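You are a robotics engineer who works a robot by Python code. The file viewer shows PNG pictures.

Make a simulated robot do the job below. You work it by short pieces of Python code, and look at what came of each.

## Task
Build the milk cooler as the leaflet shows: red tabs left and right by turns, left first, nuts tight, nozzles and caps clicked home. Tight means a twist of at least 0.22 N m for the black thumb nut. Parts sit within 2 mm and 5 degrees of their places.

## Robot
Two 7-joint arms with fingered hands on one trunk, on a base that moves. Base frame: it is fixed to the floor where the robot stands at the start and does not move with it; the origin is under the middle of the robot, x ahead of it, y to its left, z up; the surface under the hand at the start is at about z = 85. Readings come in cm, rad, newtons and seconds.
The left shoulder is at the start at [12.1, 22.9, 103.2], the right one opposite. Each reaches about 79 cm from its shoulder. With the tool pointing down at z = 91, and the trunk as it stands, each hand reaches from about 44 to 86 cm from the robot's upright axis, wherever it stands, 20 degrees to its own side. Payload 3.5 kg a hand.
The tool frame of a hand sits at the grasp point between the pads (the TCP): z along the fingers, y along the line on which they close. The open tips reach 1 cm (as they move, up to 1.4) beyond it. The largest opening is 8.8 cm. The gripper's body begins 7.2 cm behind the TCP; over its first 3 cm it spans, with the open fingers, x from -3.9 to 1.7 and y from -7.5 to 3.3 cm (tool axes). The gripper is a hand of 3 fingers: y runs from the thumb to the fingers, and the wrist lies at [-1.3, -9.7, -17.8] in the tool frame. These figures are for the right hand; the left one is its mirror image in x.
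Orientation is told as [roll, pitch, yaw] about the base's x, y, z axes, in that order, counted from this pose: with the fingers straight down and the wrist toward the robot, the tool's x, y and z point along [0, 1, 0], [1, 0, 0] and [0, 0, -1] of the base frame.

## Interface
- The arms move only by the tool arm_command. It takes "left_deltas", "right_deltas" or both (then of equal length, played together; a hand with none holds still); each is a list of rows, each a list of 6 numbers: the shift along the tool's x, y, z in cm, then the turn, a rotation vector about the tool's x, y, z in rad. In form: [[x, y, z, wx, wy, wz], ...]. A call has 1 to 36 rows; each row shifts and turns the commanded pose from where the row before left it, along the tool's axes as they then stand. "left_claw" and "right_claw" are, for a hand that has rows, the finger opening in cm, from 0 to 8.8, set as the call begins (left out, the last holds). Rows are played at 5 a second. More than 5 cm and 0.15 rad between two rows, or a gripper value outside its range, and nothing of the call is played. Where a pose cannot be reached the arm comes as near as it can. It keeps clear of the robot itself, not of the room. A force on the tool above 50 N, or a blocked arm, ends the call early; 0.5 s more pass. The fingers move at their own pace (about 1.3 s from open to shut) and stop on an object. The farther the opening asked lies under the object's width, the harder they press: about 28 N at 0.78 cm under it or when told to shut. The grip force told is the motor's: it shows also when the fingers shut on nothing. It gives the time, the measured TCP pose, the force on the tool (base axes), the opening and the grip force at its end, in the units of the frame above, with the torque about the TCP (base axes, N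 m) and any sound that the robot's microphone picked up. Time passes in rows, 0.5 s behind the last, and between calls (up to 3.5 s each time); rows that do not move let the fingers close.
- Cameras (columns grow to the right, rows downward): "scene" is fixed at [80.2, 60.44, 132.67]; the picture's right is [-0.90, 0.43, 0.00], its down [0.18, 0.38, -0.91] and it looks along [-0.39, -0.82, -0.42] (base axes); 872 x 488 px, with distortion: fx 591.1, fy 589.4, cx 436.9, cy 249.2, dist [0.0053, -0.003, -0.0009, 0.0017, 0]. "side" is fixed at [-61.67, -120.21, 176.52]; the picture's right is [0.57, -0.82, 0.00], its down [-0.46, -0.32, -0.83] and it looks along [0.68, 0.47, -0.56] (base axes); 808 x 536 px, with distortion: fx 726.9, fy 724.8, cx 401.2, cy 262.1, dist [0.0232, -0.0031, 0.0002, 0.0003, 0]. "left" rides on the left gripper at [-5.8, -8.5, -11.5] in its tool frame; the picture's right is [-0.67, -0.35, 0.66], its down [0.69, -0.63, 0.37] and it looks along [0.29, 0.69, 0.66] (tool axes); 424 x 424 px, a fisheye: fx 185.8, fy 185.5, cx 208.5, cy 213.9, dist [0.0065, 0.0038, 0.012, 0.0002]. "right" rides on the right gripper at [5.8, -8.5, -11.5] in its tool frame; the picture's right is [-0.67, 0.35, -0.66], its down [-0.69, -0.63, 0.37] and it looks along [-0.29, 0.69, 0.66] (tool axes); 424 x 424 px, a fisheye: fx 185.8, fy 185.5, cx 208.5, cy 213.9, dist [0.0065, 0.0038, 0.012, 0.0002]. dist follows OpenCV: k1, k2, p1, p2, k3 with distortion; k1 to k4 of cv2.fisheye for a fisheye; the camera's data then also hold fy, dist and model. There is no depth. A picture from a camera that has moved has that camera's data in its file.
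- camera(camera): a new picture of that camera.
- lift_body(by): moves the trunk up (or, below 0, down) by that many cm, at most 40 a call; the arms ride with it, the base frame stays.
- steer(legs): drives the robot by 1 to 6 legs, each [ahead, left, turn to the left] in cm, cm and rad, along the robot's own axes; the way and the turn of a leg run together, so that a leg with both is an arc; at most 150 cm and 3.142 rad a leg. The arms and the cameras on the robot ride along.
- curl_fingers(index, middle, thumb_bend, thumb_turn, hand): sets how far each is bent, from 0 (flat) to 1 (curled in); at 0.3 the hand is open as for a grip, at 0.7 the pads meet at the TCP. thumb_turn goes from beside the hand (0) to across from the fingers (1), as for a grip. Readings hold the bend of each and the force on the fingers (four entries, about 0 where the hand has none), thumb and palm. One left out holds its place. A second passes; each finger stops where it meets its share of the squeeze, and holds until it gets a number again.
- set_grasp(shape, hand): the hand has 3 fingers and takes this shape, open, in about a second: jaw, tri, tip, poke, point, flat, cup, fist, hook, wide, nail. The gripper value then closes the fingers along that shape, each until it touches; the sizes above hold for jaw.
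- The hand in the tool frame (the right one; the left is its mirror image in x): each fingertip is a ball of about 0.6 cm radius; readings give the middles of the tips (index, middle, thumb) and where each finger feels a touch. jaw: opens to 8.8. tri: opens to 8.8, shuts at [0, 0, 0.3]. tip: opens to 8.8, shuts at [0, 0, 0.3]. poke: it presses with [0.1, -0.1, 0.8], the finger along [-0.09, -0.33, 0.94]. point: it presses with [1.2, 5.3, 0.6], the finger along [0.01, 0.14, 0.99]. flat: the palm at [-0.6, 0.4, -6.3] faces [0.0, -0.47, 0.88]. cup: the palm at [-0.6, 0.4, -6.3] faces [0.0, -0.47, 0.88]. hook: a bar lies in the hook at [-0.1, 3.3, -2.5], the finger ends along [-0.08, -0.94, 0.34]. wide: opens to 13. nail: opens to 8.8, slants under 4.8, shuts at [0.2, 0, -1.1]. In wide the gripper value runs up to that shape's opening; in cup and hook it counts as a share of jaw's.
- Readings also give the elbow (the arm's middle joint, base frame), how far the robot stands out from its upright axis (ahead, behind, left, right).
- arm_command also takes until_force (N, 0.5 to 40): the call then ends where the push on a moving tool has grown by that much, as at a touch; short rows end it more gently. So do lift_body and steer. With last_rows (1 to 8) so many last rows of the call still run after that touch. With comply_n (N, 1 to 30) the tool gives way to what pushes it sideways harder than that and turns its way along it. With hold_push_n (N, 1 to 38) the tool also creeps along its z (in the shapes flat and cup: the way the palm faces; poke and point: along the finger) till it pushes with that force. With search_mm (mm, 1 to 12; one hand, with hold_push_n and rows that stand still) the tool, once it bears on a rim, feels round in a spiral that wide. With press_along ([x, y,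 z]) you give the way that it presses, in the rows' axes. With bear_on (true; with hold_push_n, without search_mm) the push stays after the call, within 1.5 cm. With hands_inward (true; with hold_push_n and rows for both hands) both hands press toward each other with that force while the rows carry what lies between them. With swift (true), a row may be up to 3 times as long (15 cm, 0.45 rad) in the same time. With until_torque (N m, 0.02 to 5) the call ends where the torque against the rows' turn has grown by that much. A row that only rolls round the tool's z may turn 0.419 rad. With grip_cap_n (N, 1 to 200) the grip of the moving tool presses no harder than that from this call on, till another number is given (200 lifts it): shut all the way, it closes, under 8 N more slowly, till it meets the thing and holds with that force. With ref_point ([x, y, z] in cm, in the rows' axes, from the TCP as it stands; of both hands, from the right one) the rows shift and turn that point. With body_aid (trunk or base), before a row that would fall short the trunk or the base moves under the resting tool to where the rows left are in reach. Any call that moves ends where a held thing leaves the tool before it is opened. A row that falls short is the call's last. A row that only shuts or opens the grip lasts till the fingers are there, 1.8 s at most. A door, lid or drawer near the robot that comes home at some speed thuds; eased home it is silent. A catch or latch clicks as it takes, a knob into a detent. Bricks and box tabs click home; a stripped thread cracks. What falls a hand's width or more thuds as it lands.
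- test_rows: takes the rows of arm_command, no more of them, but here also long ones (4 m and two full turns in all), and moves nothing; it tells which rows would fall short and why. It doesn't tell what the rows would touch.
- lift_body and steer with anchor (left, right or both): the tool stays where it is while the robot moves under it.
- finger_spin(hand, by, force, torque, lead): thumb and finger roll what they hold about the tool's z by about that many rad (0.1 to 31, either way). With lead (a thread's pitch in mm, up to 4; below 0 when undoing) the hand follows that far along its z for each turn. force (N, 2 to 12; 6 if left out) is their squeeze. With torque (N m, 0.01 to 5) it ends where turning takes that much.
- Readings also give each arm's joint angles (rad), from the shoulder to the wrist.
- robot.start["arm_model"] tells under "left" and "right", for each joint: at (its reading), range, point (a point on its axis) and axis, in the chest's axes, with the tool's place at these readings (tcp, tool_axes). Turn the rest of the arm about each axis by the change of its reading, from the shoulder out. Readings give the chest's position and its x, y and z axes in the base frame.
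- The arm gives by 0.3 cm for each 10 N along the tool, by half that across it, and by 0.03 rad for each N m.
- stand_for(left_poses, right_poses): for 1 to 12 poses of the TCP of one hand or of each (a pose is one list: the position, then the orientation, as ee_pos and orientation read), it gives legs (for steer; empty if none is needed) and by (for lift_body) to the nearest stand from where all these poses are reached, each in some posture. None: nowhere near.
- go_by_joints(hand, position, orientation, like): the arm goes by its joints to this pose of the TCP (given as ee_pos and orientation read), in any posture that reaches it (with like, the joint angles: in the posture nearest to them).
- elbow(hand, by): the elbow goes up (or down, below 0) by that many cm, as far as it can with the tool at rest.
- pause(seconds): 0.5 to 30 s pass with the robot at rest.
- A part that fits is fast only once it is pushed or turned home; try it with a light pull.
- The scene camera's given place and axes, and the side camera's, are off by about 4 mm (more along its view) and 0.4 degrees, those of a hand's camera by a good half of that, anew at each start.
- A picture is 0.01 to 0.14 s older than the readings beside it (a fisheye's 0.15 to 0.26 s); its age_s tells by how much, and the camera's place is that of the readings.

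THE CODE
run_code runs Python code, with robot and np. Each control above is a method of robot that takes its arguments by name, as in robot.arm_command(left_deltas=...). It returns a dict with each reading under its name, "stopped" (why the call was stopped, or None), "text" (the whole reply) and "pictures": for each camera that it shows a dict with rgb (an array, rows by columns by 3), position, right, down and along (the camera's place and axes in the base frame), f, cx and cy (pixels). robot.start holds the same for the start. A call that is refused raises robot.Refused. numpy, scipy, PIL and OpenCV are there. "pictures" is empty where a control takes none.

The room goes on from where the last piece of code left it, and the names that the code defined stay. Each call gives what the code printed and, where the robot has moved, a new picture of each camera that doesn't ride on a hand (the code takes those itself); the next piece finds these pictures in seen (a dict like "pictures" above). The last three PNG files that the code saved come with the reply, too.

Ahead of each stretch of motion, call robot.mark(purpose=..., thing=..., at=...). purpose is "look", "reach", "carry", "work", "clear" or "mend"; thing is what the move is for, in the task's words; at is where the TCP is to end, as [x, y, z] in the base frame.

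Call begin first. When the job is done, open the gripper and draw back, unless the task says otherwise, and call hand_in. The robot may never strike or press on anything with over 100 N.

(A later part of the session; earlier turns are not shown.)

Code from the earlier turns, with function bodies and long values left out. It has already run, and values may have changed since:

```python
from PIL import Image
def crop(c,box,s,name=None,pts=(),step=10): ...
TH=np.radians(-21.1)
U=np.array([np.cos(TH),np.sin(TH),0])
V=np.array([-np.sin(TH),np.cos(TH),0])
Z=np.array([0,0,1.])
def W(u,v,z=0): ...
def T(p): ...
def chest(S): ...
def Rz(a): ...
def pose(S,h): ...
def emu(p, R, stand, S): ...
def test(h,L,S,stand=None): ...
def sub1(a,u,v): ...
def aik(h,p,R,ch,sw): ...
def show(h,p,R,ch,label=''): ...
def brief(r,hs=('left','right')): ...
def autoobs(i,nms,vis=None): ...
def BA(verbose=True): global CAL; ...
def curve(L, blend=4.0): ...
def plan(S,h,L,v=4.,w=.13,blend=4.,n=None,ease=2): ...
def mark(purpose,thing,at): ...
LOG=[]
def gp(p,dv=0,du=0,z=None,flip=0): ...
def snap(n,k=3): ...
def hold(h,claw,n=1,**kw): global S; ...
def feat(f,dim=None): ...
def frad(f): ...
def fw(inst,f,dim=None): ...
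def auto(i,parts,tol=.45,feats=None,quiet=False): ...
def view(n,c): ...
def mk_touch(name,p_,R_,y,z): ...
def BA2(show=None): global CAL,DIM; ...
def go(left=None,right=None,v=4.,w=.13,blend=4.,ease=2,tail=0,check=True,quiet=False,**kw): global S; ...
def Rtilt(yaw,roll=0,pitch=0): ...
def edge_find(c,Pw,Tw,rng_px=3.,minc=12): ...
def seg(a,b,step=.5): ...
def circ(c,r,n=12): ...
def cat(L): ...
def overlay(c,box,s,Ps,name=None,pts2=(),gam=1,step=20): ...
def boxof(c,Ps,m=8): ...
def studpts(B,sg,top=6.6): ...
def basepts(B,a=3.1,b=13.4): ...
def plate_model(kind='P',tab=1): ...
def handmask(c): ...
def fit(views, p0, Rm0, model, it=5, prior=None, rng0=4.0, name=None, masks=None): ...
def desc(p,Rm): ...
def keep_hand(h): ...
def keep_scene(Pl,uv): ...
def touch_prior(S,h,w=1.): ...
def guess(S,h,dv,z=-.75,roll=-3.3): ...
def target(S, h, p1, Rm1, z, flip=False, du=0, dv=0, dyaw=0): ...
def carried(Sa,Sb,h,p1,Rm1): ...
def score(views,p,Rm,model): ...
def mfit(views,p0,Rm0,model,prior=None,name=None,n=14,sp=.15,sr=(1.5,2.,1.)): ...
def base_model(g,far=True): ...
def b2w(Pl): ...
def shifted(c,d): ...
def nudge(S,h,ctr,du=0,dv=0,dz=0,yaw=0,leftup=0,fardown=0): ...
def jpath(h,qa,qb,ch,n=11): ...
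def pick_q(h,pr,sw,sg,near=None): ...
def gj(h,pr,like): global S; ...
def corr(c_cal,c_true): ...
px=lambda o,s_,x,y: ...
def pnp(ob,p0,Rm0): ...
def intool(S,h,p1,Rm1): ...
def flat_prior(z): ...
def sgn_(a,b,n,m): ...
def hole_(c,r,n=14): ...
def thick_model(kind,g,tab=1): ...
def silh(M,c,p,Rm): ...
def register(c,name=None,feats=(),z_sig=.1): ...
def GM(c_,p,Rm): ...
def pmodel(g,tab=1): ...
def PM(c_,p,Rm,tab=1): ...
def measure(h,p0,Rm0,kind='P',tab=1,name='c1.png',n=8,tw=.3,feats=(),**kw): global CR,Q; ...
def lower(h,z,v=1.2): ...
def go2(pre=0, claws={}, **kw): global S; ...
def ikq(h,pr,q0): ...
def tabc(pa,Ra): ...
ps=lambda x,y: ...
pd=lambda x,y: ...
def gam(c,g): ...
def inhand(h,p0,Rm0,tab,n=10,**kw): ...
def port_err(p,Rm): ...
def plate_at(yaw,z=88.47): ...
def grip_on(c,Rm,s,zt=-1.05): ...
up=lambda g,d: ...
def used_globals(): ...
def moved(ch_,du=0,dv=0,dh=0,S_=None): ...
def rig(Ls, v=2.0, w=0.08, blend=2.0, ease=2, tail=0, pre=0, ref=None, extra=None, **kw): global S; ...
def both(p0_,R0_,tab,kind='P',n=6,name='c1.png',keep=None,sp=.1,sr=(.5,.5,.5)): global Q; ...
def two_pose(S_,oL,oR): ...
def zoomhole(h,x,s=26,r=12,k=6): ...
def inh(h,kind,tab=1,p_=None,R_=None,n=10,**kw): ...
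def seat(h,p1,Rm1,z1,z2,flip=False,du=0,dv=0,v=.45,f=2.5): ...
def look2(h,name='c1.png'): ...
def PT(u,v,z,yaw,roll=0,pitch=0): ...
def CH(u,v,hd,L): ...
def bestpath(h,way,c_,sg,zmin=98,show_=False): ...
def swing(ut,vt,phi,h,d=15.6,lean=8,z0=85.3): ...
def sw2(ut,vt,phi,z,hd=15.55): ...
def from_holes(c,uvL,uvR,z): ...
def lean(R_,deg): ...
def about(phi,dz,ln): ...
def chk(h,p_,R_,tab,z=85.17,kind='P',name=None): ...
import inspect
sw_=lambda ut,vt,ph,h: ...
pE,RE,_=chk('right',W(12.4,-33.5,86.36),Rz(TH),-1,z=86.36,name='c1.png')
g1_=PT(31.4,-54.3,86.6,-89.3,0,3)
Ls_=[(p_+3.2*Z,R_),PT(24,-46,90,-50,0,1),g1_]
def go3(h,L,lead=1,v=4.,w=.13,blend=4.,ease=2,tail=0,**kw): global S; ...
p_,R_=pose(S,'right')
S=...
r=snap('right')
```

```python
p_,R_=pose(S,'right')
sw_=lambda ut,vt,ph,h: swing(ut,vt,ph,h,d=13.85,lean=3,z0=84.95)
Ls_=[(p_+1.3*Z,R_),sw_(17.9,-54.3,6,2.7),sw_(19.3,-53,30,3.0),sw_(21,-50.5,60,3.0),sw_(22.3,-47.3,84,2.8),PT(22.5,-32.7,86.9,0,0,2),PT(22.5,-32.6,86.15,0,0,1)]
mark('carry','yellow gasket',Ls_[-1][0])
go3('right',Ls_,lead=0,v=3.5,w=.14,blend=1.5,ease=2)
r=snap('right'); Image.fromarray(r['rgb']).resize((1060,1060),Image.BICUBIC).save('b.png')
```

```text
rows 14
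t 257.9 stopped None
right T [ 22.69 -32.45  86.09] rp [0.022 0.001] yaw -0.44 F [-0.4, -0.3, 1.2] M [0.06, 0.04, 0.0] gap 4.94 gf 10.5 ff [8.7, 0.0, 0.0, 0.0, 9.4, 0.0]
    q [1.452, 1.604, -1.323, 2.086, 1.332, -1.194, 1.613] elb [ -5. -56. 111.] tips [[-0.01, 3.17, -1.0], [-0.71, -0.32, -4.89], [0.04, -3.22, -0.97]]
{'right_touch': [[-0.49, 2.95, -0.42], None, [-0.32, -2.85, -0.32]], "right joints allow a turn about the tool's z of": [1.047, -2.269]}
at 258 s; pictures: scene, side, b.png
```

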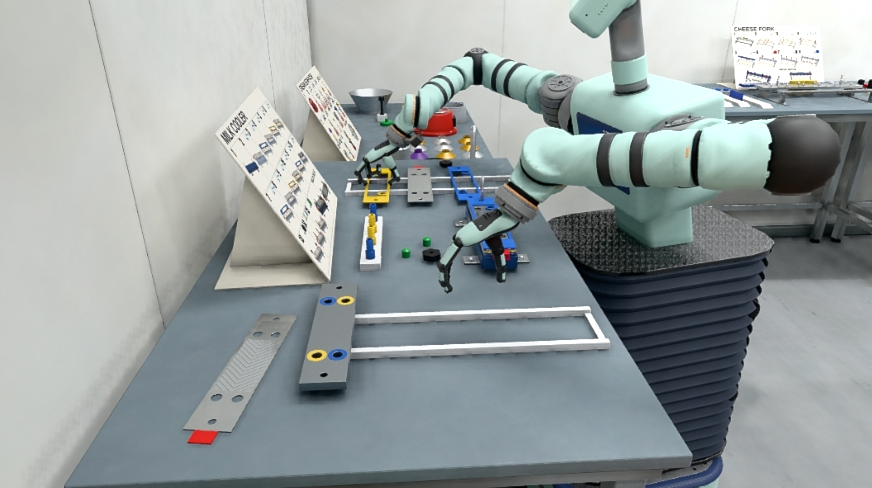

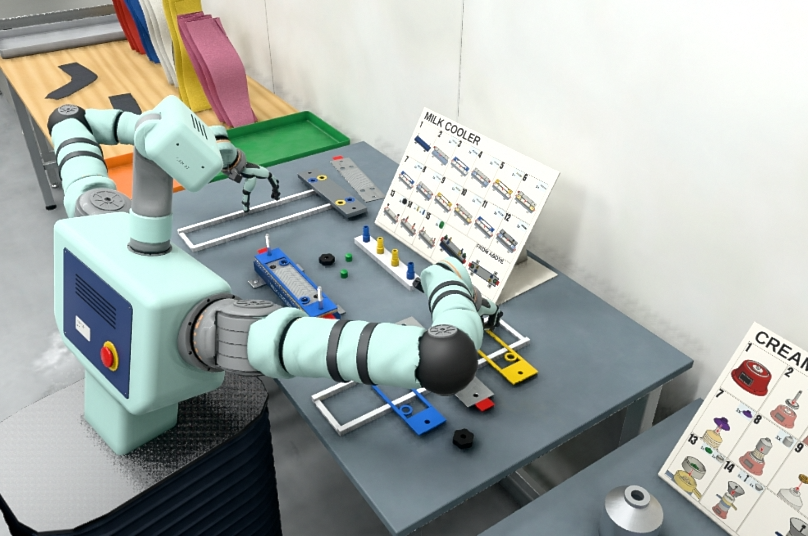

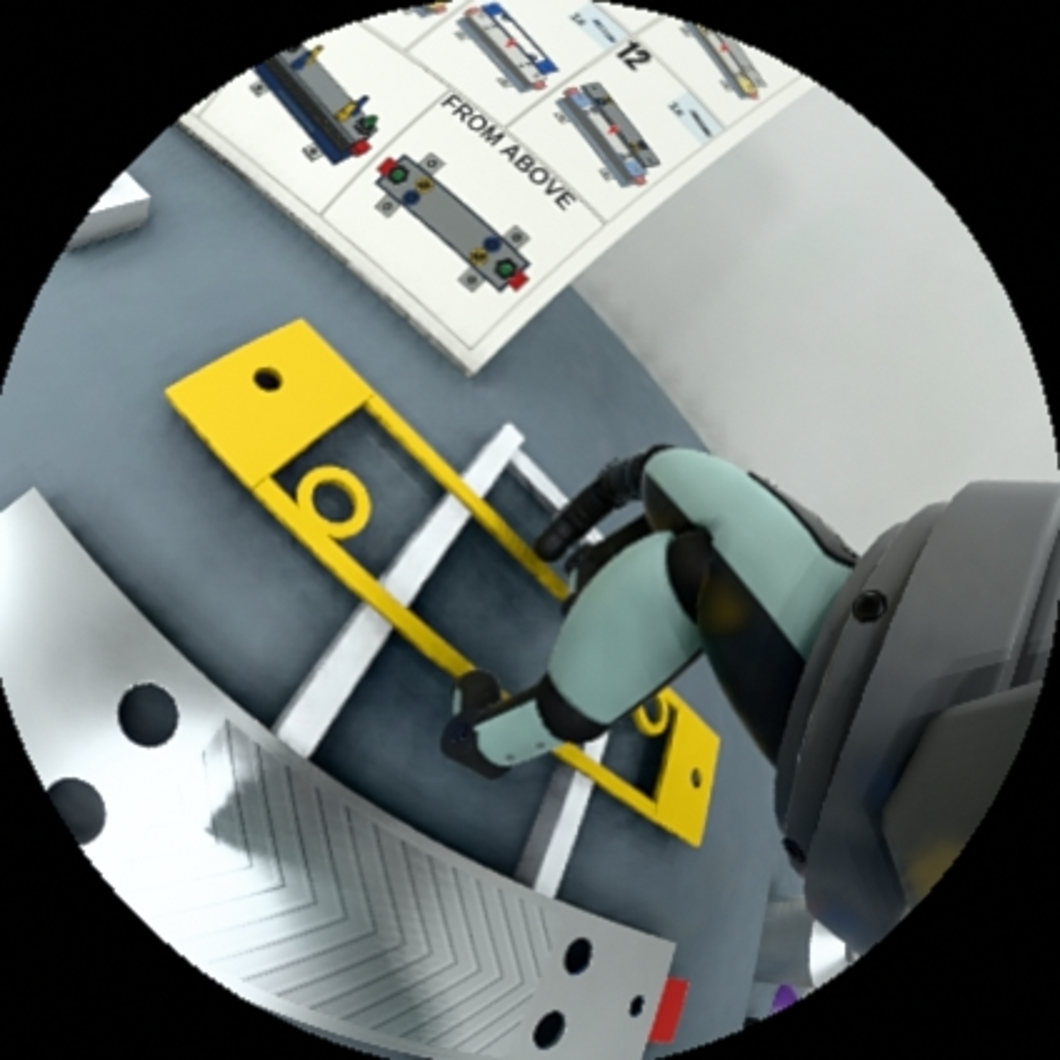

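```python
pY,RY,o_=chk('right',W(22.7,-33.3,86.5),Rz(TH),1,z=86.5,kind='G',name='c1.png')
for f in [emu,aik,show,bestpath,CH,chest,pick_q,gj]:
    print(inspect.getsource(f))
print(S['robot x, y, heading'],S['trunk travel left (down, up)'],S['chest position'])
```

```text
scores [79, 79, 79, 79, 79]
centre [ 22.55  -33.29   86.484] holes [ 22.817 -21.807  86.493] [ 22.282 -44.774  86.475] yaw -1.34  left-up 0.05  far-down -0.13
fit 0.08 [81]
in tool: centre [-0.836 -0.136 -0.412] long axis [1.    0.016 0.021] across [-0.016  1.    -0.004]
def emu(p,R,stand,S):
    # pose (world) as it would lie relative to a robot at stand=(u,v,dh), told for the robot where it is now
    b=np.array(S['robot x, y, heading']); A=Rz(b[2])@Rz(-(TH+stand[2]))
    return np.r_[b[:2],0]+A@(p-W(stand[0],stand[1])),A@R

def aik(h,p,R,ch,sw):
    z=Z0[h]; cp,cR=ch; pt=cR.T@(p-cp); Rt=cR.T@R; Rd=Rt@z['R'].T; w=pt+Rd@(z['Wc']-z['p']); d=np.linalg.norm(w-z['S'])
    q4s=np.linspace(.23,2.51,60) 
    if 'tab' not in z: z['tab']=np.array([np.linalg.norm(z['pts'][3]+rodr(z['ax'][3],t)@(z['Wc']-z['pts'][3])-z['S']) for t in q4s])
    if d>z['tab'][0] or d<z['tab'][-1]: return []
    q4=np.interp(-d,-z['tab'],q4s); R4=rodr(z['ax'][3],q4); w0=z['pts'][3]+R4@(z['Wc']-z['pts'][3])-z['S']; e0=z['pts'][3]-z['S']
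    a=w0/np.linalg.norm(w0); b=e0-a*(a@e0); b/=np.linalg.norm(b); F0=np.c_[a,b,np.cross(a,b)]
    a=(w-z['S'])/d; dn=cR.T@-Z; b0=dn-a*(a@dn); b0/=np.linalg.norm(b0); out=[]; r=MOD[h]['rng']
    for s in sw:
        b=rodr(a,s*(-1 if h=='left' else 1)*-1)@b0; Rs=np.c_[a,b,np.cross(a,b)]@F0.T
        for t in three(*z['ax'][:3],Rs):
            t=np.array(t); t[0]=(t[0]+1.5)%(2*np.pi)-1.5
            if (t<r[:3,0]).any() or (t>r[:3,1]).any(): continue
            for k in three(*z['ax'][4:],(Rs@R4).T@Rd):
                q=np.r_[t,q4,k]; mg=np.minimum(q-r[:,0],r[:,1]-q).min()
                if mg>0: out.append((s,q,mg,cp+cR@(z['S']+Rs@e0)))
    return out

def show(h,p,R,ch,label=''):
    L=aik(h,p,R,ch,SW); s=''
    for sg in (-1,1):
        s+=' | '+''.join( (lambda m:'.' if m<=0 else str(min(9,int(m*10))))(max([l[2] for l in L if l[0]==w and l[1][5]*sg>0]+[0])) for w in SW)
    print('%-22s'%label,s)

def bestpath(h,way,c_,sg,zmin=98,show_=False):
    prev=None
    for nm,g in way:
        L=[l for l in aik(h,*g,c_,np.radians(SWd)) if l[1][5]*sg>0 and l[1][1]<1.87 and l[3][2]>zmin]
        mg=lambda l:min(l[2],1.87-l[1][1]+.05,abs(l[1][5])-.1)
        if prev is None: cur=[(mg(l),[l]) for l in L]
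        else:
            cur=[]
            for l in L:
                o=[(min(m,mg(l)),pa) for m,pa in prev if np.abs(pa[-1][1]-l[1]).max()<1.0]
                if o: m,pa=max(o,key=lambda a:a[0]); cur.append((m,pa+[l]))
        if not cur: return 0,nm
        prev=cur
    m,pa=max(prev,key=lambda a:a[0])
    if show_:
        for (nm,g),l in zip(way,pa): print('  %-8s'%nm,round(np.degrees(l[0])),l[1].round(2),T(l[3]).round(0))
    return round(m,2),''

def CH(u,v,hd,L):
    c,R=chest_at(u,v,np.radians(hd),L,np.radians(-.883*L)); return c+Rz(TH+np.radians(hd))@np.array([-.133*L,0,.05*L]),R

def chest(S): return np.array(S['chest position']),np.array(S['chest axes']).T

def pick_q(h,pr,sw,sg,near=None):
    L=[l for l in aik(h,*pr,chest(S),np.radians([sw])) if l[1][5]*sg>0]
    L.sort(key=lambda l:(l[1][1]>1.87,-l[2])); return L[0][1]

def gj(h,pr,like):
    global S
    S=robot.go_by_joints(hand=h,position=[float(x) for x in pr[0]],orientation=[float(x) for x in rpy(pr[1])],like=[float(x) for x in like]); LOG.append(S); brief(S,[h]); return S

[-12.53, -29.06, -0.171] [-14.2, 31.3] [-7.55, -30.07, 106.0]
at 258 s; pictures: c1.png
```

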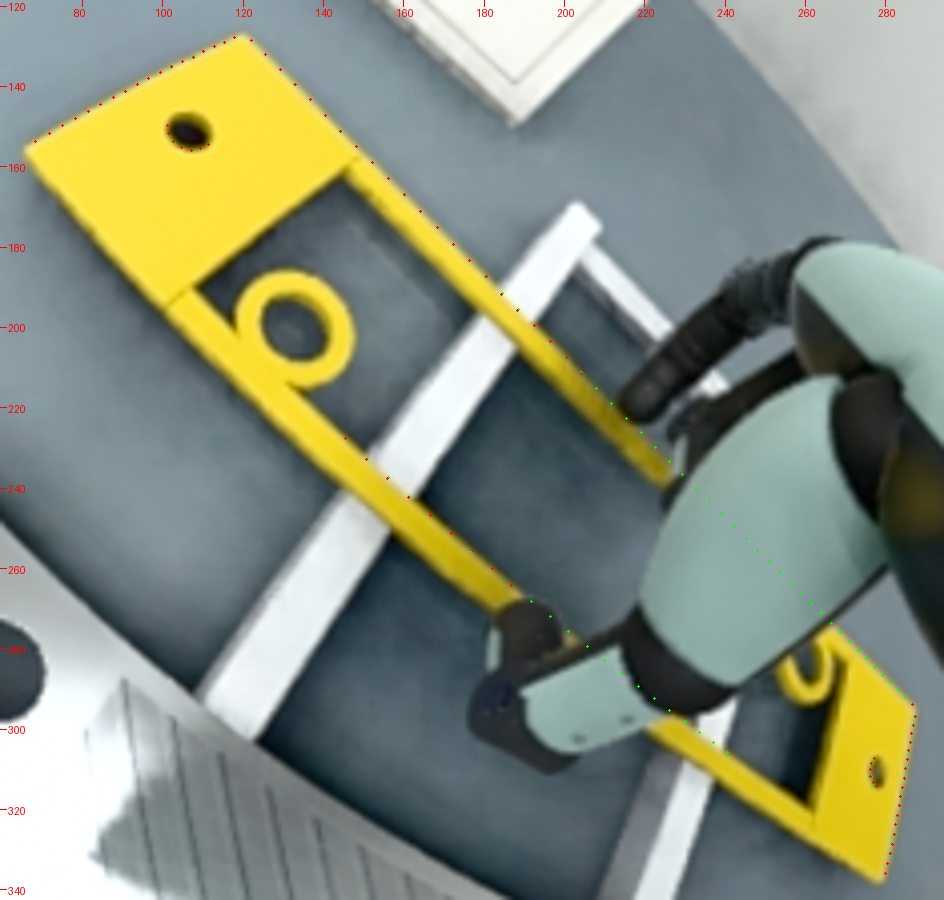

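```python
way_=[('E',PT(12.4,-33.2,86,0)),('Eup',PT(10,-28,97,0)),('St',PT(0,0,97,0)),('St low',PT(0,0,91,0)),('Stup',PT(0,0,98,0)),('mid',PT(12,-20,97,0)),('Y',PT(22.5,-33.3,86.1,-1.3)),('mid',PT(12,-20,97,0)),('St',PT(0,0,97,0))]
for st in [(-48,-12.8,11.3),(-50,-13.2,11.3),(-52,-13.6,11.3),(-50,-10,5),(-50,-6,0),(-52,-6,0),(-50,0,0),(-53.7,0,0),(-50,-12,0)]:
    print(st,[ (L_,bestpath('right',way_,CH(*st,L_),-1)) for L_ in (4,8,12)])
for st in [(-48,-12.8,11.3),(-50,-13.2,11.3),(-50,-6,0),(-52,-6,0)]:
    Ls_=[(g[0]-6*Z,g[1]) for n,g in way_]
    print(st,test('right',Ls_,S,stand=(st[0],st[1],np.radians(st[2])))['text'][:400])
```

```text
(-48, -12.8, 11.3) [(4, (np.float64(0.51), '')), (8, (np.float64(0.54), '')), (12, (np.float64(0.61), ''))]
(-50, -13.2, 11.3) [(4, (np.float64(0.6), '')), (8, (np.float64(0.63), '')), (12, (np.float64(0.7), ''))]
(-52, -13.6, 11.3) [(4, (np.float64(0.67), '')), (8, (np.float64(0.73), '')), (12, (np.float64(0.79), ''))]
(-50, -10, 5) [(4, (np.float64(0.7), '')), (8, (np.float64(0.74), '')), (12, (np.float64(0.78), ''))]
(-50, -6, 0) [(4, (np.float64(0.77), '')), (8, (np.float64(0.81), '')), (12, (np.float64(0.45), ''))]
(-52, -6, 0) [(4, (np.float64(0.81), '')), (8, (np.float64(0.54), '')), (12, (0, 'Y'))]
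(-50, 0, 0) [(4, (np.float64(0.62), '')), (8, (np.float64(0.67), '')), (12, (0, 'Y'))]
(-53.7, 0, 0) [(4, (np.float64(0.46), '')), (8, (0, 'Y')), (12, (0, 'Y'))]
(-50, -12, 0) [(4, (np.float64(0.74), '')), (8, (np.float64(0.68), '')), (12, (np.float64(0.48), ''))]
(-48, -12.8, 11.3) every row is in reach
right fingertips at the last pose, as now bent (base frame): [[39.6, -35.5, 91.9], [36.2, -34.9, 95.8], [33.7, -33.3, 91.9]]
(-50, -13.2, 11.3) every row is in reach
right fingertips at the last pose, as now bent (base frame): [[41.6, -35.8, 91.9], [38.2, -35.3, 95.8], [35.7, -33.6, 91.9]]
(-50, -6, 0) every row is in reach
right fingertips at the last pose, as now bent (base frame): [[40.6, -32.2, 91.9], [37.2, -32.3, 95.8], [34.4, -31.1, 91.9]]
(-52, -6, 0) every row is in reach
right fingertips at the last pose, as now bent (base frame): [[42.6, -32.5, 91.9], [39.1, -32.6, 95.8], [36.4, -31.5, 91.9]]
at 258 s; pictures: scene, side
```

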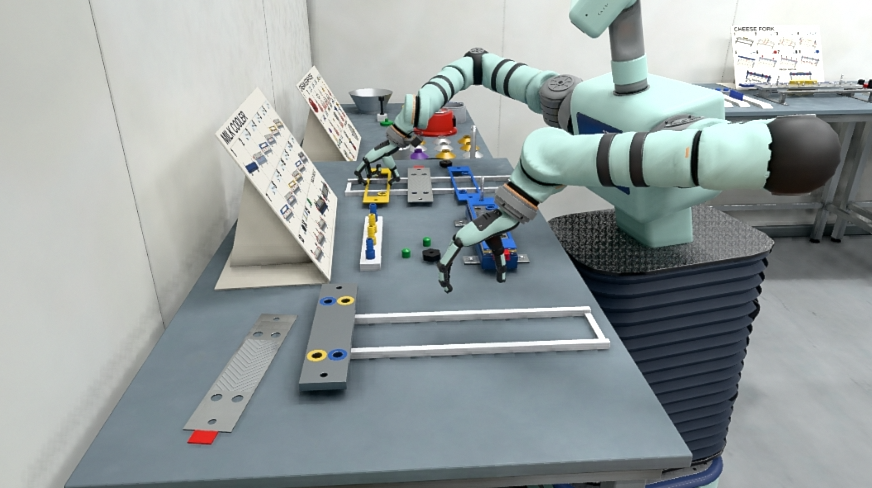

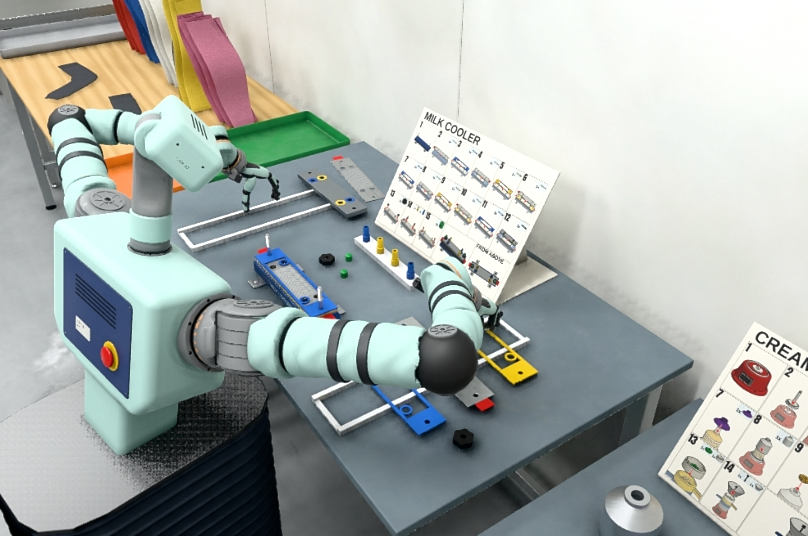

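```python
p_,R_=pose(S,'right')
mark('clear','yellow gasket',p_+4*Z)
hold('right',5.9,1)
S=robot.lift_body(by=4); LOG.append(S); brief(S)
mark('reach','plate with tab right',W(10.4,-34.9,90.1))
S=robot.steer(legs=[[-12.5,0,0]]); LOG.append(S); brief(S)
S=robot.set_grasp(shape='jaw',hand='right'); LOG.append(S); brief(S,['right'])
print(T(np.r_[S['robot x, y, heading'][:2],0]),np.degrees(S['robot x, y, heading'][2]-TH))
```

```text
t 259.2 stopped None
right T [ 22.73 -32.5   85.97] rp [0.022 0.001] yaw -0.44 F [0.4, -0.2, 0.8] M [0.01, 0.01, 0.03] gap 5.96 gf 0.1 ff [0.0, 0.0, 0.0, 0.1, 0.0, 0.0]
    q [1.45, 1.606, -1.323, 2.087, 1.33, -1.194, 1.616] elb [ -5. -56. 111.] tips [[-0.06, 3.62, -0.37], [-0.79, -0.22, -4.4], [-0.03, -3.59, -0.55]]
{'left_mean force': [-0.46, 0.03, 0.07], 'right_mean force': [0.03, -0.24, 0.95], "right joints allow a turn about the tool's z of": [1.047, -2.269]}
t 260.3 stopped None
left T [ 7.01 29.38 95.92] rp [ 0.004 -0.002] yaw 10.9 F [0.3, 0.4, -0.8] M [0.02, -0.01, 0.03] gap 7.14 gf 0.0 ff [0.0, 0.0, 0.0, 0.0, 0.0, 0.0]
    q [1.236, 1.639, -0.963, 2.152, -2.311, 1.285, -2.508] elb [-28.  43. 116.] tips [[-0.6, 4.04, 0.29], [0.95, 4.14, 0.42], [0.03, -4.17, 0.31]]
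right T [ 22.87 -32.47  89.84] rp [0.025 0.009] yaw -0.44 F [-0.8, -1.3, 0.1] M [-0.03, -0.03, 0.02] gap 5.97 gf 0.1 ff [0.0, 0.1, 0.1, 0.0, 0.0, 0.0]
    q [1.11, 1.475, -0.958, 1.997, 1.361, -1.326, 1.539] elb [ -5. -56. 111.] tips [[0.01, 3.49, -0.38], [-0.63, -0.24, -3.9], [-0.02, -3.67, -0.51]]
t 262.2 stopped None
left T [-5.5  26.9  96.01] rp [ 0.004 -0.003] yaw 10.9 F [0.0, 0.2, -0.2] M [0.0, -0.01, -0.04] gap 7.14 gf 0.1 ff [0.0, 0.0, 0.0, 0.1, 0.0, 0.0]
    q [1.237, 1.639, -0.963, 2.154, -2.311, 1.285, -2.508] elb [-40.  41. 116.] tips [[-0.6, 4.04, 0.29], [0.95, 4.14, 0.42], [0.03, -4.17, 0.31]]
right T [ 10.26 -34.87  90.08] rp [0.026 0.006] yaw -0.33 F [0.8, 0.0, 0.1] M [0.02, 0.01, -0.01] gap 5.97 gf 0.2 ff [0.0, 0.1, 0.1, 0.0, 0.1, 0.0]
    q [1.11, 1.477, -0.958, 2.0, 1.36, -1.326, 1.541] elb [-18. -59. 111.] tips [[0.01, 3.49, -0.38], [-0.63, -0.24, -3.9], [-0.02, -3.67, -0.51]]
t 263.1 stopped None
right T [ 10.25 -34.87  90.13] rp [0.026 0.006] yaw -0.33 F [0.4, 0.8, 0.3] M [-0.04, -0.02, -0.02] gap 7.96 gf 0.0 ff [0.0, 0.0, 0.1, 0.0, 0.0, 0.1]
    q [1.11, 1.478, -0.958, 2.002, 1.36, -1.326, 1.543] elb [-18. -59. 111.] tips [[0.56, 4.85, 0.19], [-0.93, 4.6, 0.4], [0.07, -4.88, 0.16]]
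[-49.461 -12.987   0.   ] 11.015942805697513
at 263 s; pictures: scene, side
```

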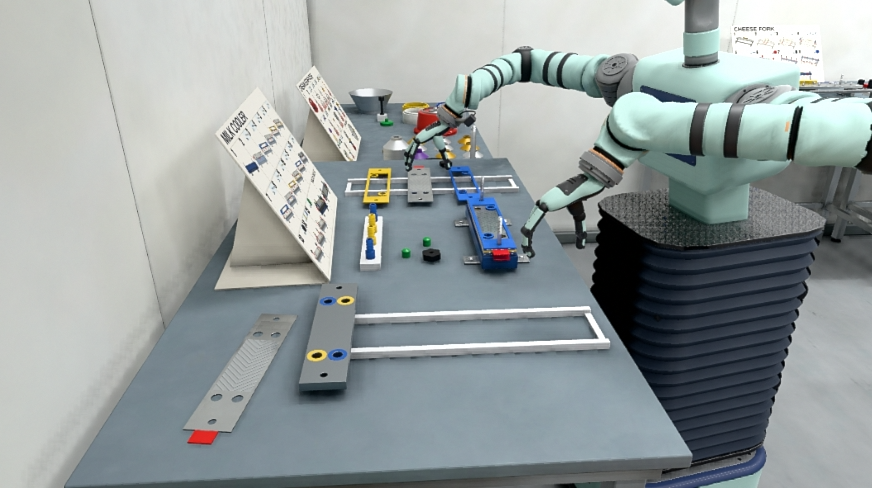

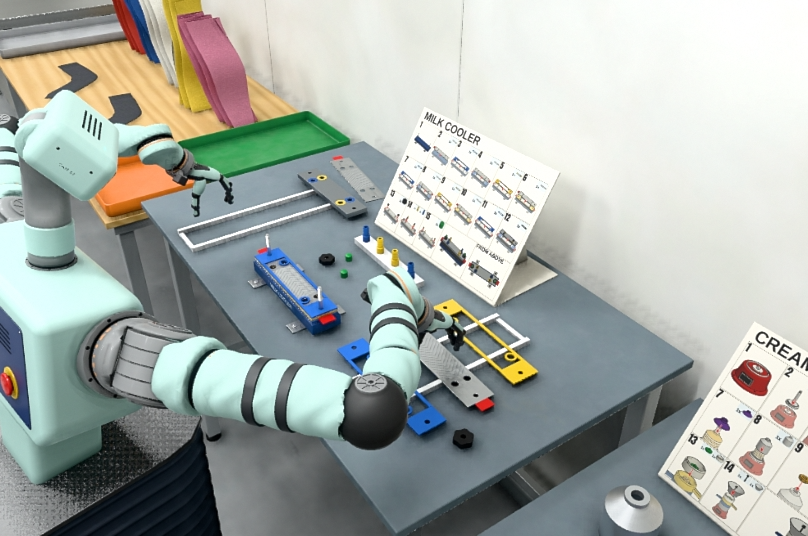

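```python
g_=PT(12.43,-33.42,85.97,-0.3)
mark('reach','plate with tab right',g_[0])
go(right=[up(g_,2.2),up(g_,0.9)],v=2.2,blend=1.,ease=1,tail=1,right_claw=7.1,grip_cap_n=14)
pE,RE,o_=chk('right',pE,RE,-1,z=86.36,name='c1.png')
```

```text
rows 4
t 264.6 stopped None
right T [ 12.56 -33.42  86.67] rp [-0.001  0.001] yaw -0.39 F [-1.0, 0.5, 0.5] M [0.0, -0.02, 0.04] gap 6.94 gf 0.0 ff [0.0, 0.0, 0.0, 0.1, 0.1, 0.1]
    q [1.107, 1.344, -0.995, 1.894, 1.265, -1.342, 1.543] elb [-16. -56. 108.] tips [[0.4, 4.16, 0.32], [-0.93, 4.1, 0.3], [-0.03, -4.16, 0.28]]
{"right joints allow a turn about the tool's z of": [1.047, -2.618]}
scores [131, 131, 131, 131, 131]
centre [ 12.274 -33.133  86.353] holes [ 12.559 -21.65   86.342] [ 11.989 -44.616  86.363] yaw -1.42  left-up -0.05  far-down 0.34
fit 0.21 [158]
in tool: centre [ 0.284 -0.291  0.317] long axis [ 1.     0.018 -0.   ] across [-0.018  1.     0.005]
at 265 s; pictures: scene, side, c1.png
```

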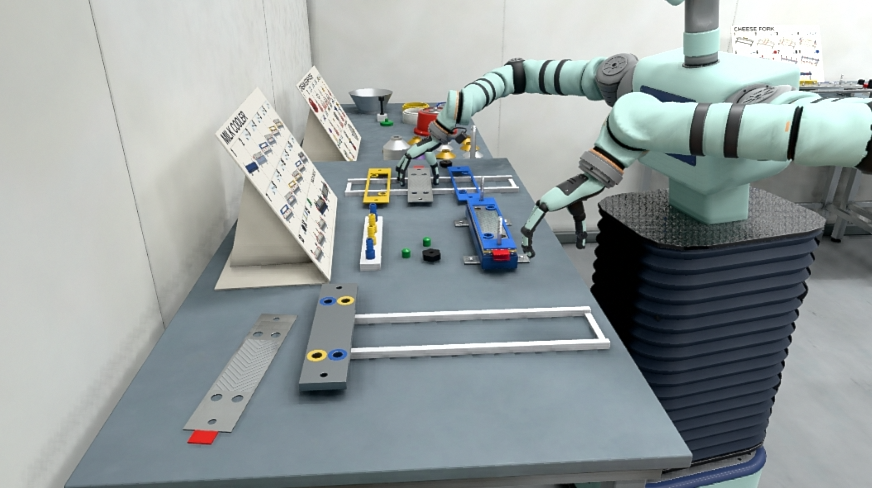

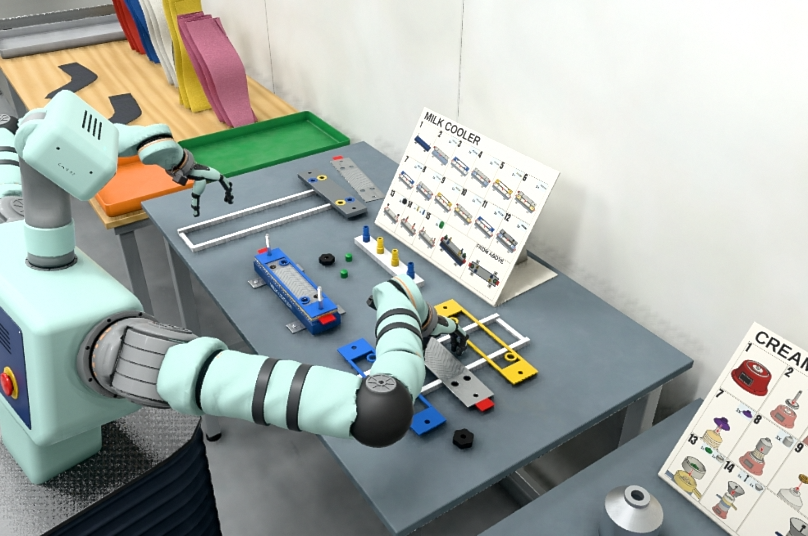

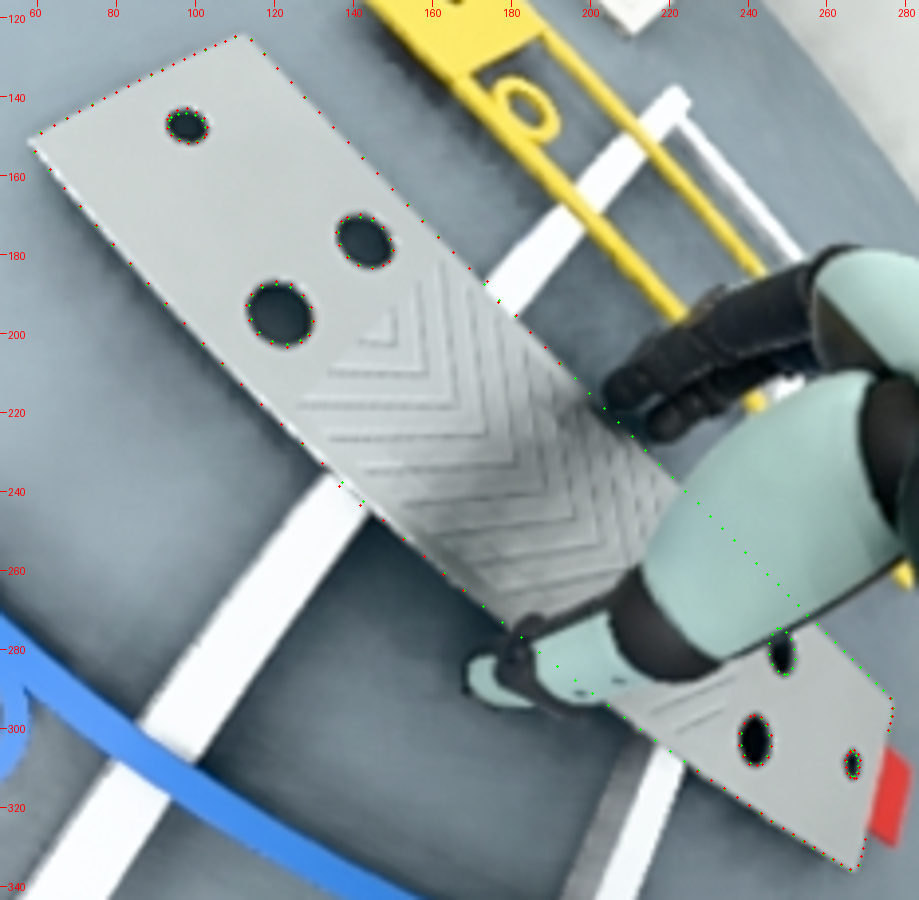

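```python
S=robot.arm_command(right_deltas=[[0.03,-0.2,0.35,0,0,0.012],[0.0,-0.07,0.33,0,0,0.005]]); LOG.append(S); brief(S,['right'])
hold('right',3.5,1,grip_cap_n=14)
```

```text
t 265.4 stopped None
right T [ 12.08 -33.44  86.11] rp [-0.001  0.004] yaw -1.25 F [0.8, 1.0, 0.5] M [-0.02, 0.0, 0.0] gap 6.99 gf 0.1 ff [0.2, 0.4, 0.0, 0.0, 0.1, 0.1]
    q [1.093, 1.342, -0.998, 1.904, 1.244, -1.349, 1.576] elb [-16. -57. 108.] tips [[0.53, 4.22, 0.42], [-0.93, 4.1, 0.3], [-0.05, -4.17, 0.16]]
{'right_touch': [None, [-0.62, 4.21, 0.97], None], "right joints allow a turn about the tool's z of": [1.047, -2.618]}
t 266.7 stopped None
right T [ 12.13 -33.44  86.09] rp [-0.001  0.004] yaw -1.25 F [0.1, -0.9, -0.1] M [0.01, 0.01, 0.0] gap 4.51 gf 14.0 ff [10.6, 2.8, 0.1, 0.0, 12.8, 0.1]
    q [1.094, 1.34, -0.998, 1.904, 1.244, -1.349, 1.576] elb [-16. -57. 108.] tips [[0.44, 3.16, 0.24], [-0.89, 2.74, 0.27], [0.03, -2.72, 0.26]]
{'left_mean force': [0.33, -0.28, -0.06], 'right_mean force': [0.29, 0.36, 0.13], 'right_touch': [[0.62, 3.29, -0.52], [-0.9, 3.31, -0.63], [0.05, -2.46, -0.4]], "right joints allow a turn about the tool's z of": [1.047, -2.618]}
at 267 s; pictures: scene, side
```

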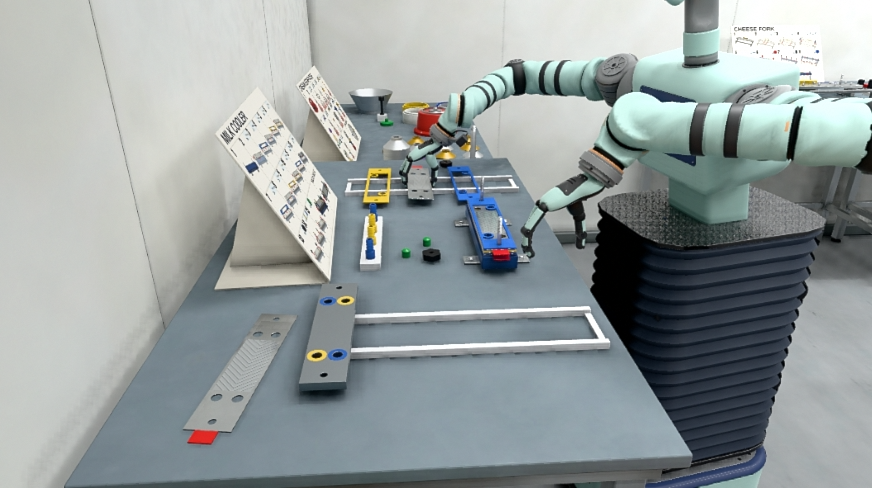

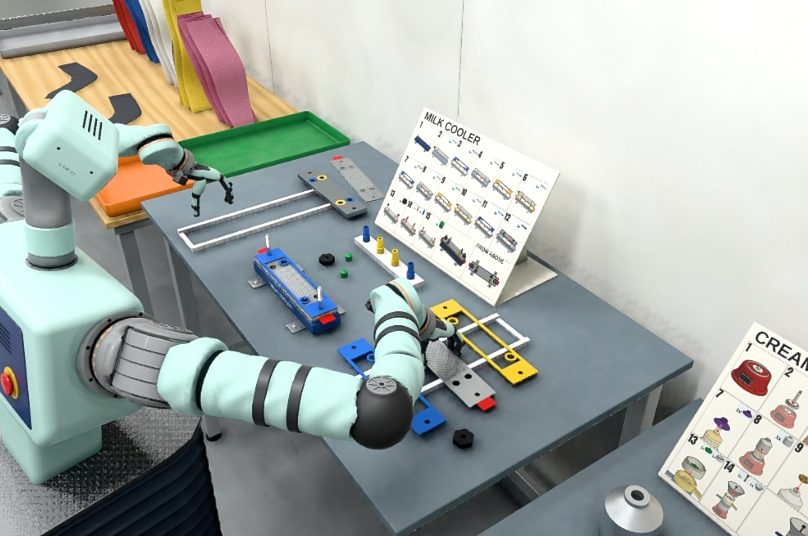

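```python
for r_ in LOG:
    for h in ('left','right'):
        if h+'_touch' in r_ and r_[h+'_gripper_force']>11 and r_[h+'_shape']=='jaw':
            print(r_['time_s'],h,T(r_[h+'_ee_pos']).round(1),'F',r_[h+'_force'][2],'gap',r_[h+'_finger_gap'],np.array(r_[h+'_finger forces'])[[0,1,4]],r_[h+'_touch'])
```

```text
12.7 left [15.6 31.2 86.6] F 0.1 gap 5.47 [ 8.6  4.4 13.5] [[-0.5, 2.98, 0.42], [0.93, 3.0, 0.31], [-0.03, -2.78, 0.37]]
19.0 left [16.2 31.6 86. ] F 1.2 gap 4.26 [12.6  2.1 16.3] [[-0.57, 2.95, -0.74], [0.82, 2.98, -0.97], [-0.03, -2.81, -0.29]]
23.7 left [ 0.1  0.6 95.9] F -3.4 gap 4.13 [13.3  1.7 14.6] [[-0.64, 2.99, -0.9], [0.87, 3.04, -0.97], [-0.08, -2.8, -0.58]]
25.5 left [-0.   0.6 93.8] F -2.1 gap 3.92 [12.5  2.  14.2] [[-0.62, 2.89, -1.04], [0.82, 2.92, -0.99], [-0.02, -2.82, -1.18]]
26.9 left [ 0.   0.5 94.4] F -3.1 gap 3.92 [12.2  2.3 14.5] [[-0.58, 2.89, -1.0], [0.93, 2.99, -1.04], [-0.04, -2.73, -1.32]]
28.9 left [ 0.1  0.3 92.4] F -2.0 gap 3.92 [11.6  3.  14.7] [[-0.61, 2.94, -1.08], [1.0, 2.96, -0.86], [-0.03, -2.92, -1.25]]
30.3 left [ 0.   0.4 91.7] F -2.4 gap 3.93 [12.1  2.4 14.4] [[-0.64, 2.93, -1.12], [0.87, 3.03, -1.03], [0.04, -2.75, -1.32]]
32.3 left [-0.   0.5 89.1] F -0.9 gap 3.9 [12.6  2.2 15.9] [[-0.67, 2.92, -1.13], [0.96, 3.02, -1.01], [-0.12, -2.85, -0.96]]
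108.3 left [ 3.3 14.8 87.4] F 0.1 gap 4.01 [ 9.3  1.4 14.3] [[-0.63, 2.93, -1.22], [0.98, 3.12, -1.2], [-0.07, -2.75, -1.2]]
110.0 left [ 3.7 14.3 87.5] F -0.2 gap 3.8 [10.3  2.  15.8] [[-0.61, 2.98, -1.37], [1.0, 2.94, -1.45], [0.03, -2.84, -1.35]]
112.3 left [ 3.8 14.3 87.5] F -0.7 gap 3.86 [11.6  2.2 15.9] [[-0.7, 3.01, -1.5], [0.98, 3.06, -1.47], [-0.03, -2.79, -1.52]]
114.4 left [ 3.8 14.3 87.5] F -0.3 gap 3.86 [12.   2.3 15.5] [[-0.57, 3.03, -1.48], [1.04, 3.11, -1.51], [-0.03, -2.82, -1.55]]
115.7 left [ 3.8 14.3 87.5] F -0.3 gap 3.9 [12.   2.8 15.6] [[-0.58, 2.96, -1.42], [0.99, 3.05, -1.48], [0.02, -2.75, -1.55]]
115.7 right [-9.4 -4.7 86.9] F -0.2 gap 4.0 [13.5  1.3 14.9] [[0.67, 3.09, -1.4], [-0.91, 3.1, -1.38], [-0.01, -2.74, -1.24]]
120.8 left [ 3.3 14.2 96.2] F -1.2 gap 3.89 [13.6  2.6 16.3] [[-0.56, 2.93, -1.45], [1.06, 3.09, -1.37], [-0.03, -2.82, -1.46]]
120.8 right [-9.7 -4.7 96.4] F -1.2 gap 3.99 [13.5  1.9 16.2] [[0.6, 3.11, -1.39], [-0.87, 3.07, -1.41], [-0.03, -2.69, -1.46]]
124.7 left [-0.  11.6 94.2] F -2.2 gap 3.88 [12.4  2.7 15.3] [[-0.68, 2.96, -1.44], [1.05, 3.01, -1.52], [0.02, -2.79, -1.51]]
124.7 right [ -0.1 -11.5  94.2] F -1.5 gap 4.01 [13.7  1.5 16.1] [[0.51, 3.07, -1.39], [-0.96, 3.13, -1.41], [-0.01, -2.7, -1.46]]
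126.3 left [-0.1 11.5 93.2] F -0.6 gap 3.85 [12.2  2.6 14.9] [[-0.64, 3.03, -1.46], [1.0, 3.16, -1.48], [-0.07, -2.78, -1.47]]
126.3 right [ -0.1 -11.5  93. ] F -1.1 gap 3.97 [13.7  1.3 15.6] [[0.56, 3.04, -1.32], [-0.87, 3.12, -1.4], [-0.08, -2.68, -1.46]]
127.8 left [-0.2 11.5 91.9] F -1.2 gap 3.86 [11.8  1.9 13.7] [[-0.74, 2.97, -1.47], [0.94, 3.03, -1.48], [-0.14, -2.82, -1.52]]
127.8 right [ -0.3 -11.6  91.8] F -2.2 gap 3.97 [13.6  1.2 15.6] [[0.61, 3.09, -1.41], [-0.89, 3.06, -1.39], [-0.05, -2.73, -1.55]]
129.3 left [-0.2 11.4 89.6] F -0.9 gap 3.83 [11.6  2.1 13.8] [[-0.71, 2.95, -1.51], [0.99, 3.11, -1.52], [0.0, -2.85, -1.48]]
129.3 right [ -0.2 -11.7  89.6] F -0.7 gap 3.97 [13.5  1.2 15.6] [[0.61, 3.07, -1.44], [-0.86, 3.17, -1.43], [-0.01, -2.64, -1.46]]
158.9 left [ 5.9 33.6 85.9] F 0.8 gap 4.61 [6.7 0.1 9. ] [[-0.64, 3.05, -0.72], None, [-0.07, -3.05, 0.04]]
160.9 left [ 5.8 33.4 89.8] F -3.1 gap 4.23 [11.9  2.9 14.4] [[-0.57, 3.03, -0.92], [0.88, 3.01, -0.75], [0.0, -2.76, -0.51]]
161.9 left [ 5.8 33.4 89.8] F -2.2 gap 4.23 [12.   3.  14.5] [[-0.55, 3.01, -0.94], [0.87, 3.11, -0.83], [-0.12, -2.84, -0.46]]
167.3 left [-0.2 -0.2 95.1] F -1.4 gap 4.16 [11.1  3.1 14.5] [[-0.59, 2.98, -0.98], [1.08, 3.02, -0.95], [0.14, -2.83, -0.44]]
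168.8 left [ 0.   0.2 94.6] F -2.4 gap 4.13 [12.  3. 15.] [[-0.52, 3.03, -1.03], [1.05, 2.95, -0.93], [-0.01, -2.85, -0.46]]
170.4 left [-0.3 -0.2 93.2] F -2.8 gap 4.13 [11.8  3.1 14.8] [[-0.57, 3.04, -0.96], [0.93, 3.07, -0.82], [0.01, -2.82, -0.52]]
172.0 left [-0.1  0.1 90.2] F -2.1 gap 4.13 [11.8  3.1 14.8] [[-0.58, 3.0, -1.01], [1.12, 2.97, -0.88], [0.04, -2.78, -0.44]]
266.7 right [ 12.1 -33.4  86.1] F -0.1 gap 4.51 [10.6  2.8 12.8] [[0.62, 3.29, -0.52], [-0.9, 3.31, -0.63], [0.05, -2.46, -0.4]]
at 267 s; pictures: none, as the robot has not moved
```

```python
p_,R_=pose(S,'right')
mark('carry','plate with tab right',W(0,0,95.5))
go(right=[(p_+4*Z,R_)],v=1.3,ease=1,tail=3)
pE,RE=inh('right','P',-1,sr=(1.,3.,1.))
```

```text
rows 5
t 268.4 stopped None
right T [ 12.09 -33.53  90.  ] rp [-0.003  0.004] yaw -1.25 F [0.7, -0.7, -3.3] M [0.01, 0.01, -0.03] gap 4.44 gf 14.1 ff [11.1, 2.7, 0.0, 0.0, 13.7, 0.1]
    q [1.161, 1.384, -0.969, 1.927, 1.363, -1.419, 1.56] elb [-16. -57. 110.] tips [[0.44, 3.16, 0.24], [-0.87, 2.67, 0.24], [-0.07, -2.7, 0.32]]
{'left_mean force': [-0.12, -0.11, -0.02], 'right_mean force': [-0.3, 0.04, -2.03], 'right_touch': [[0.61, 3.2, -0.7], [-0.91, 3.23, -0.74], [0.0, -2.62, -0.35]], "right joints allow a turn about the tool's z of": [1.047, -2.443]}
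scores [107, 107, 107, 107, 107, 107, 73, 73, 50, 21]
centre [ 12.408 -33.321  90.819] holes [ 12.386 -21.837  91.061] [ 12.431 -44.806  90.577] yaw 0.11  left-up 1.21  far-down -3.27
fit 0.28 [153]
in tool: centre [ 0.209  0.311 -0.821] long axis [ 0.999 -0.024 -0.024] across [ 0.022  0.998 -0.061]
at 268 s; pictures: scene, side, c1.png
```

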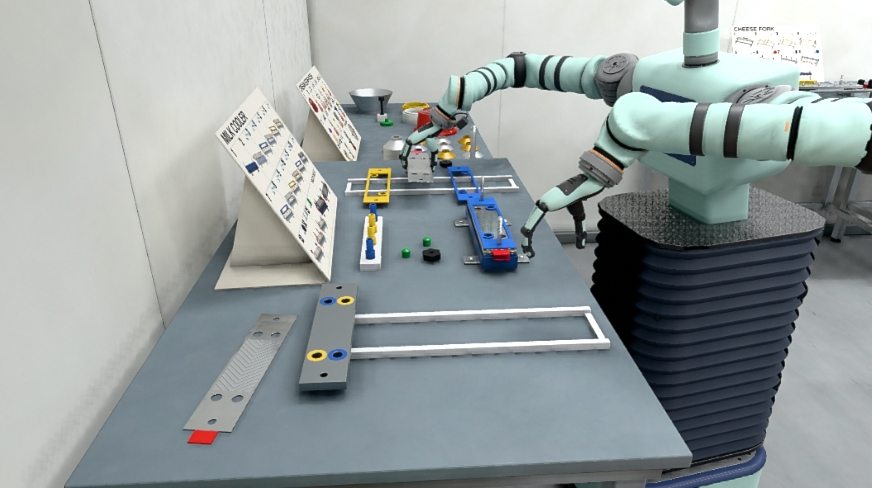

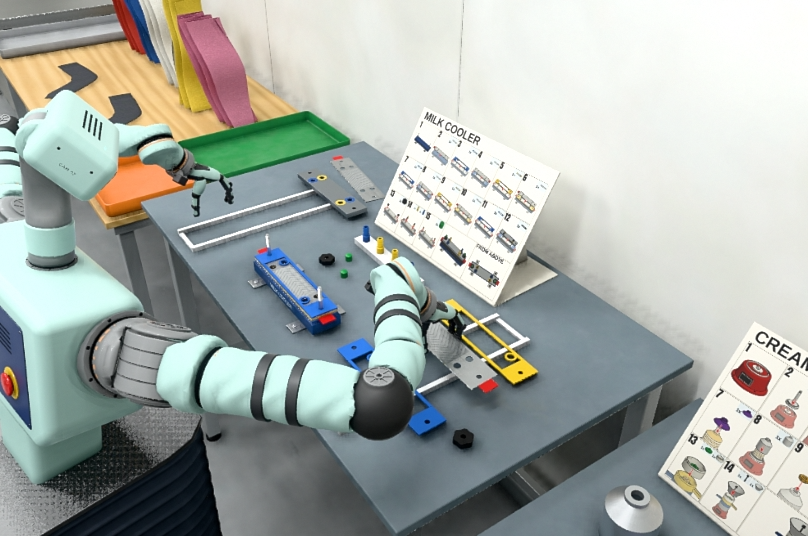

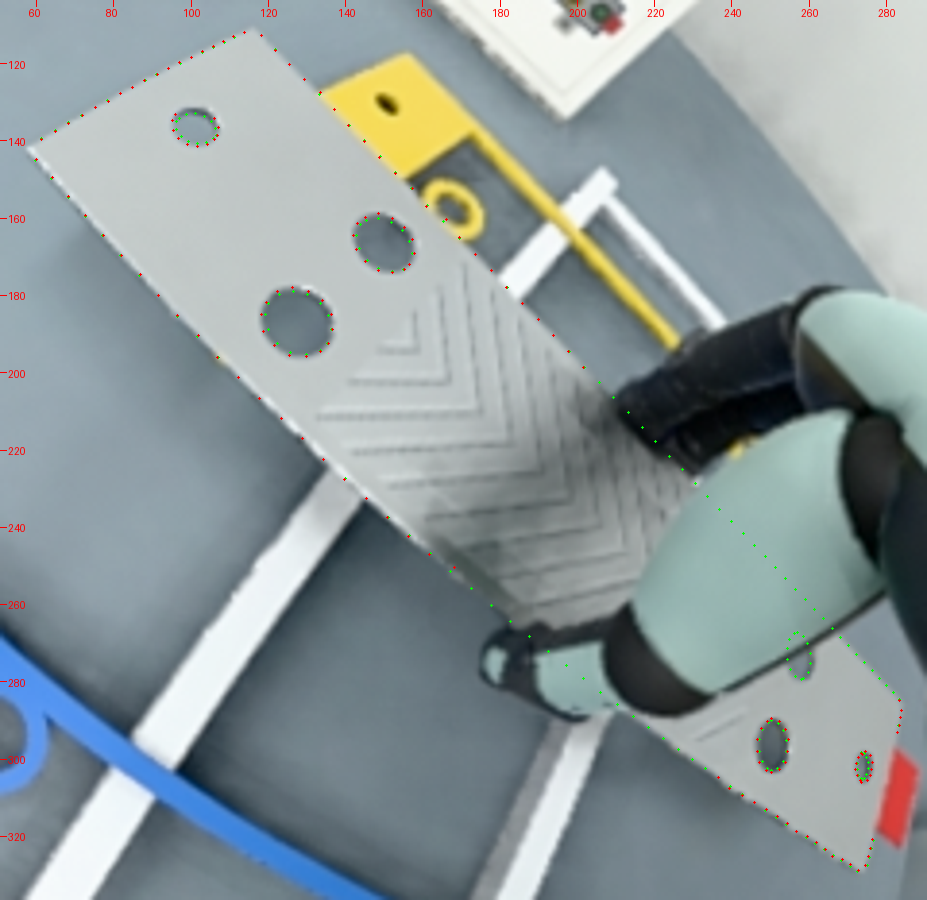

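```python
Sa=S; p_,R_=pose(S,'right')
g_=target(S,'right',pE,RE,95.8)
mark('carry','plate with tab right',g_[0])
go(right=[(p_+6.5*Z-2*U+3*V,g_[1]),(g_[0]+1.5*Z-10*V+2*U,g_[1]),g_],v=3.5,w=.1,blend=3,ease=3,tail=4)
pE,RE=carried(Sa,S,'right',pE,RE)
pE,RE=measure('right',pE,RE,'P',-1,sr=(.7,1.5,.7))
```

```text
rows 15
t 273.1 stopped None
right T [-0.12 -0.38 95.  ] rp [-0.022  0.057] yaw -1.65 F [0.8, -0.6, -1.7] M [0.02, -0.01, 0.0] gap 4.27 gf 13.6 ff [11.6, 2.4, 0.0, 0.1, 13.5, 0.0]
    q [1.812, 0.511, -1.312, 1.726, 1.798, -2.086, 2.491] elb [ -6. -30. 115.] tips [[0.48, 3.0, 0.26], [-0.85, 2.72, 0.31], [-0.01, -2.71, 0.19]]
{'left_mean force': [-0.11, 0.0, 0.05], 'right_mean force': [0.09, 0.14, -2.23], 'right_touch': [[0.58, 3.28, -0.92], [-0.86, 3.29, -0.8], [0.03, -2.61, -0.62]], "right joints allow a turn about the tool's z of": [0.873, -2.793]}
camera shift u,v,z 0.127 -0.004 -0.115 rot mrad [ 1.8 -0.2  0.2] 48 0
scores [107, 107, 107, 106, 106, 106, 106, 73]
centre [ 0.189 -0.016 95.816] holes [ 0.245 11.462 96.251] [  0.133 -11.494  95.38 ] yaw -0.28  left-up 2.17  far-down 1.36
fit 0.24 [153]
hole errors [array([0.18, 0.07]), array([0.1 , 0.08])]
at 273 s; pictures: scene, side, c1.png
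```

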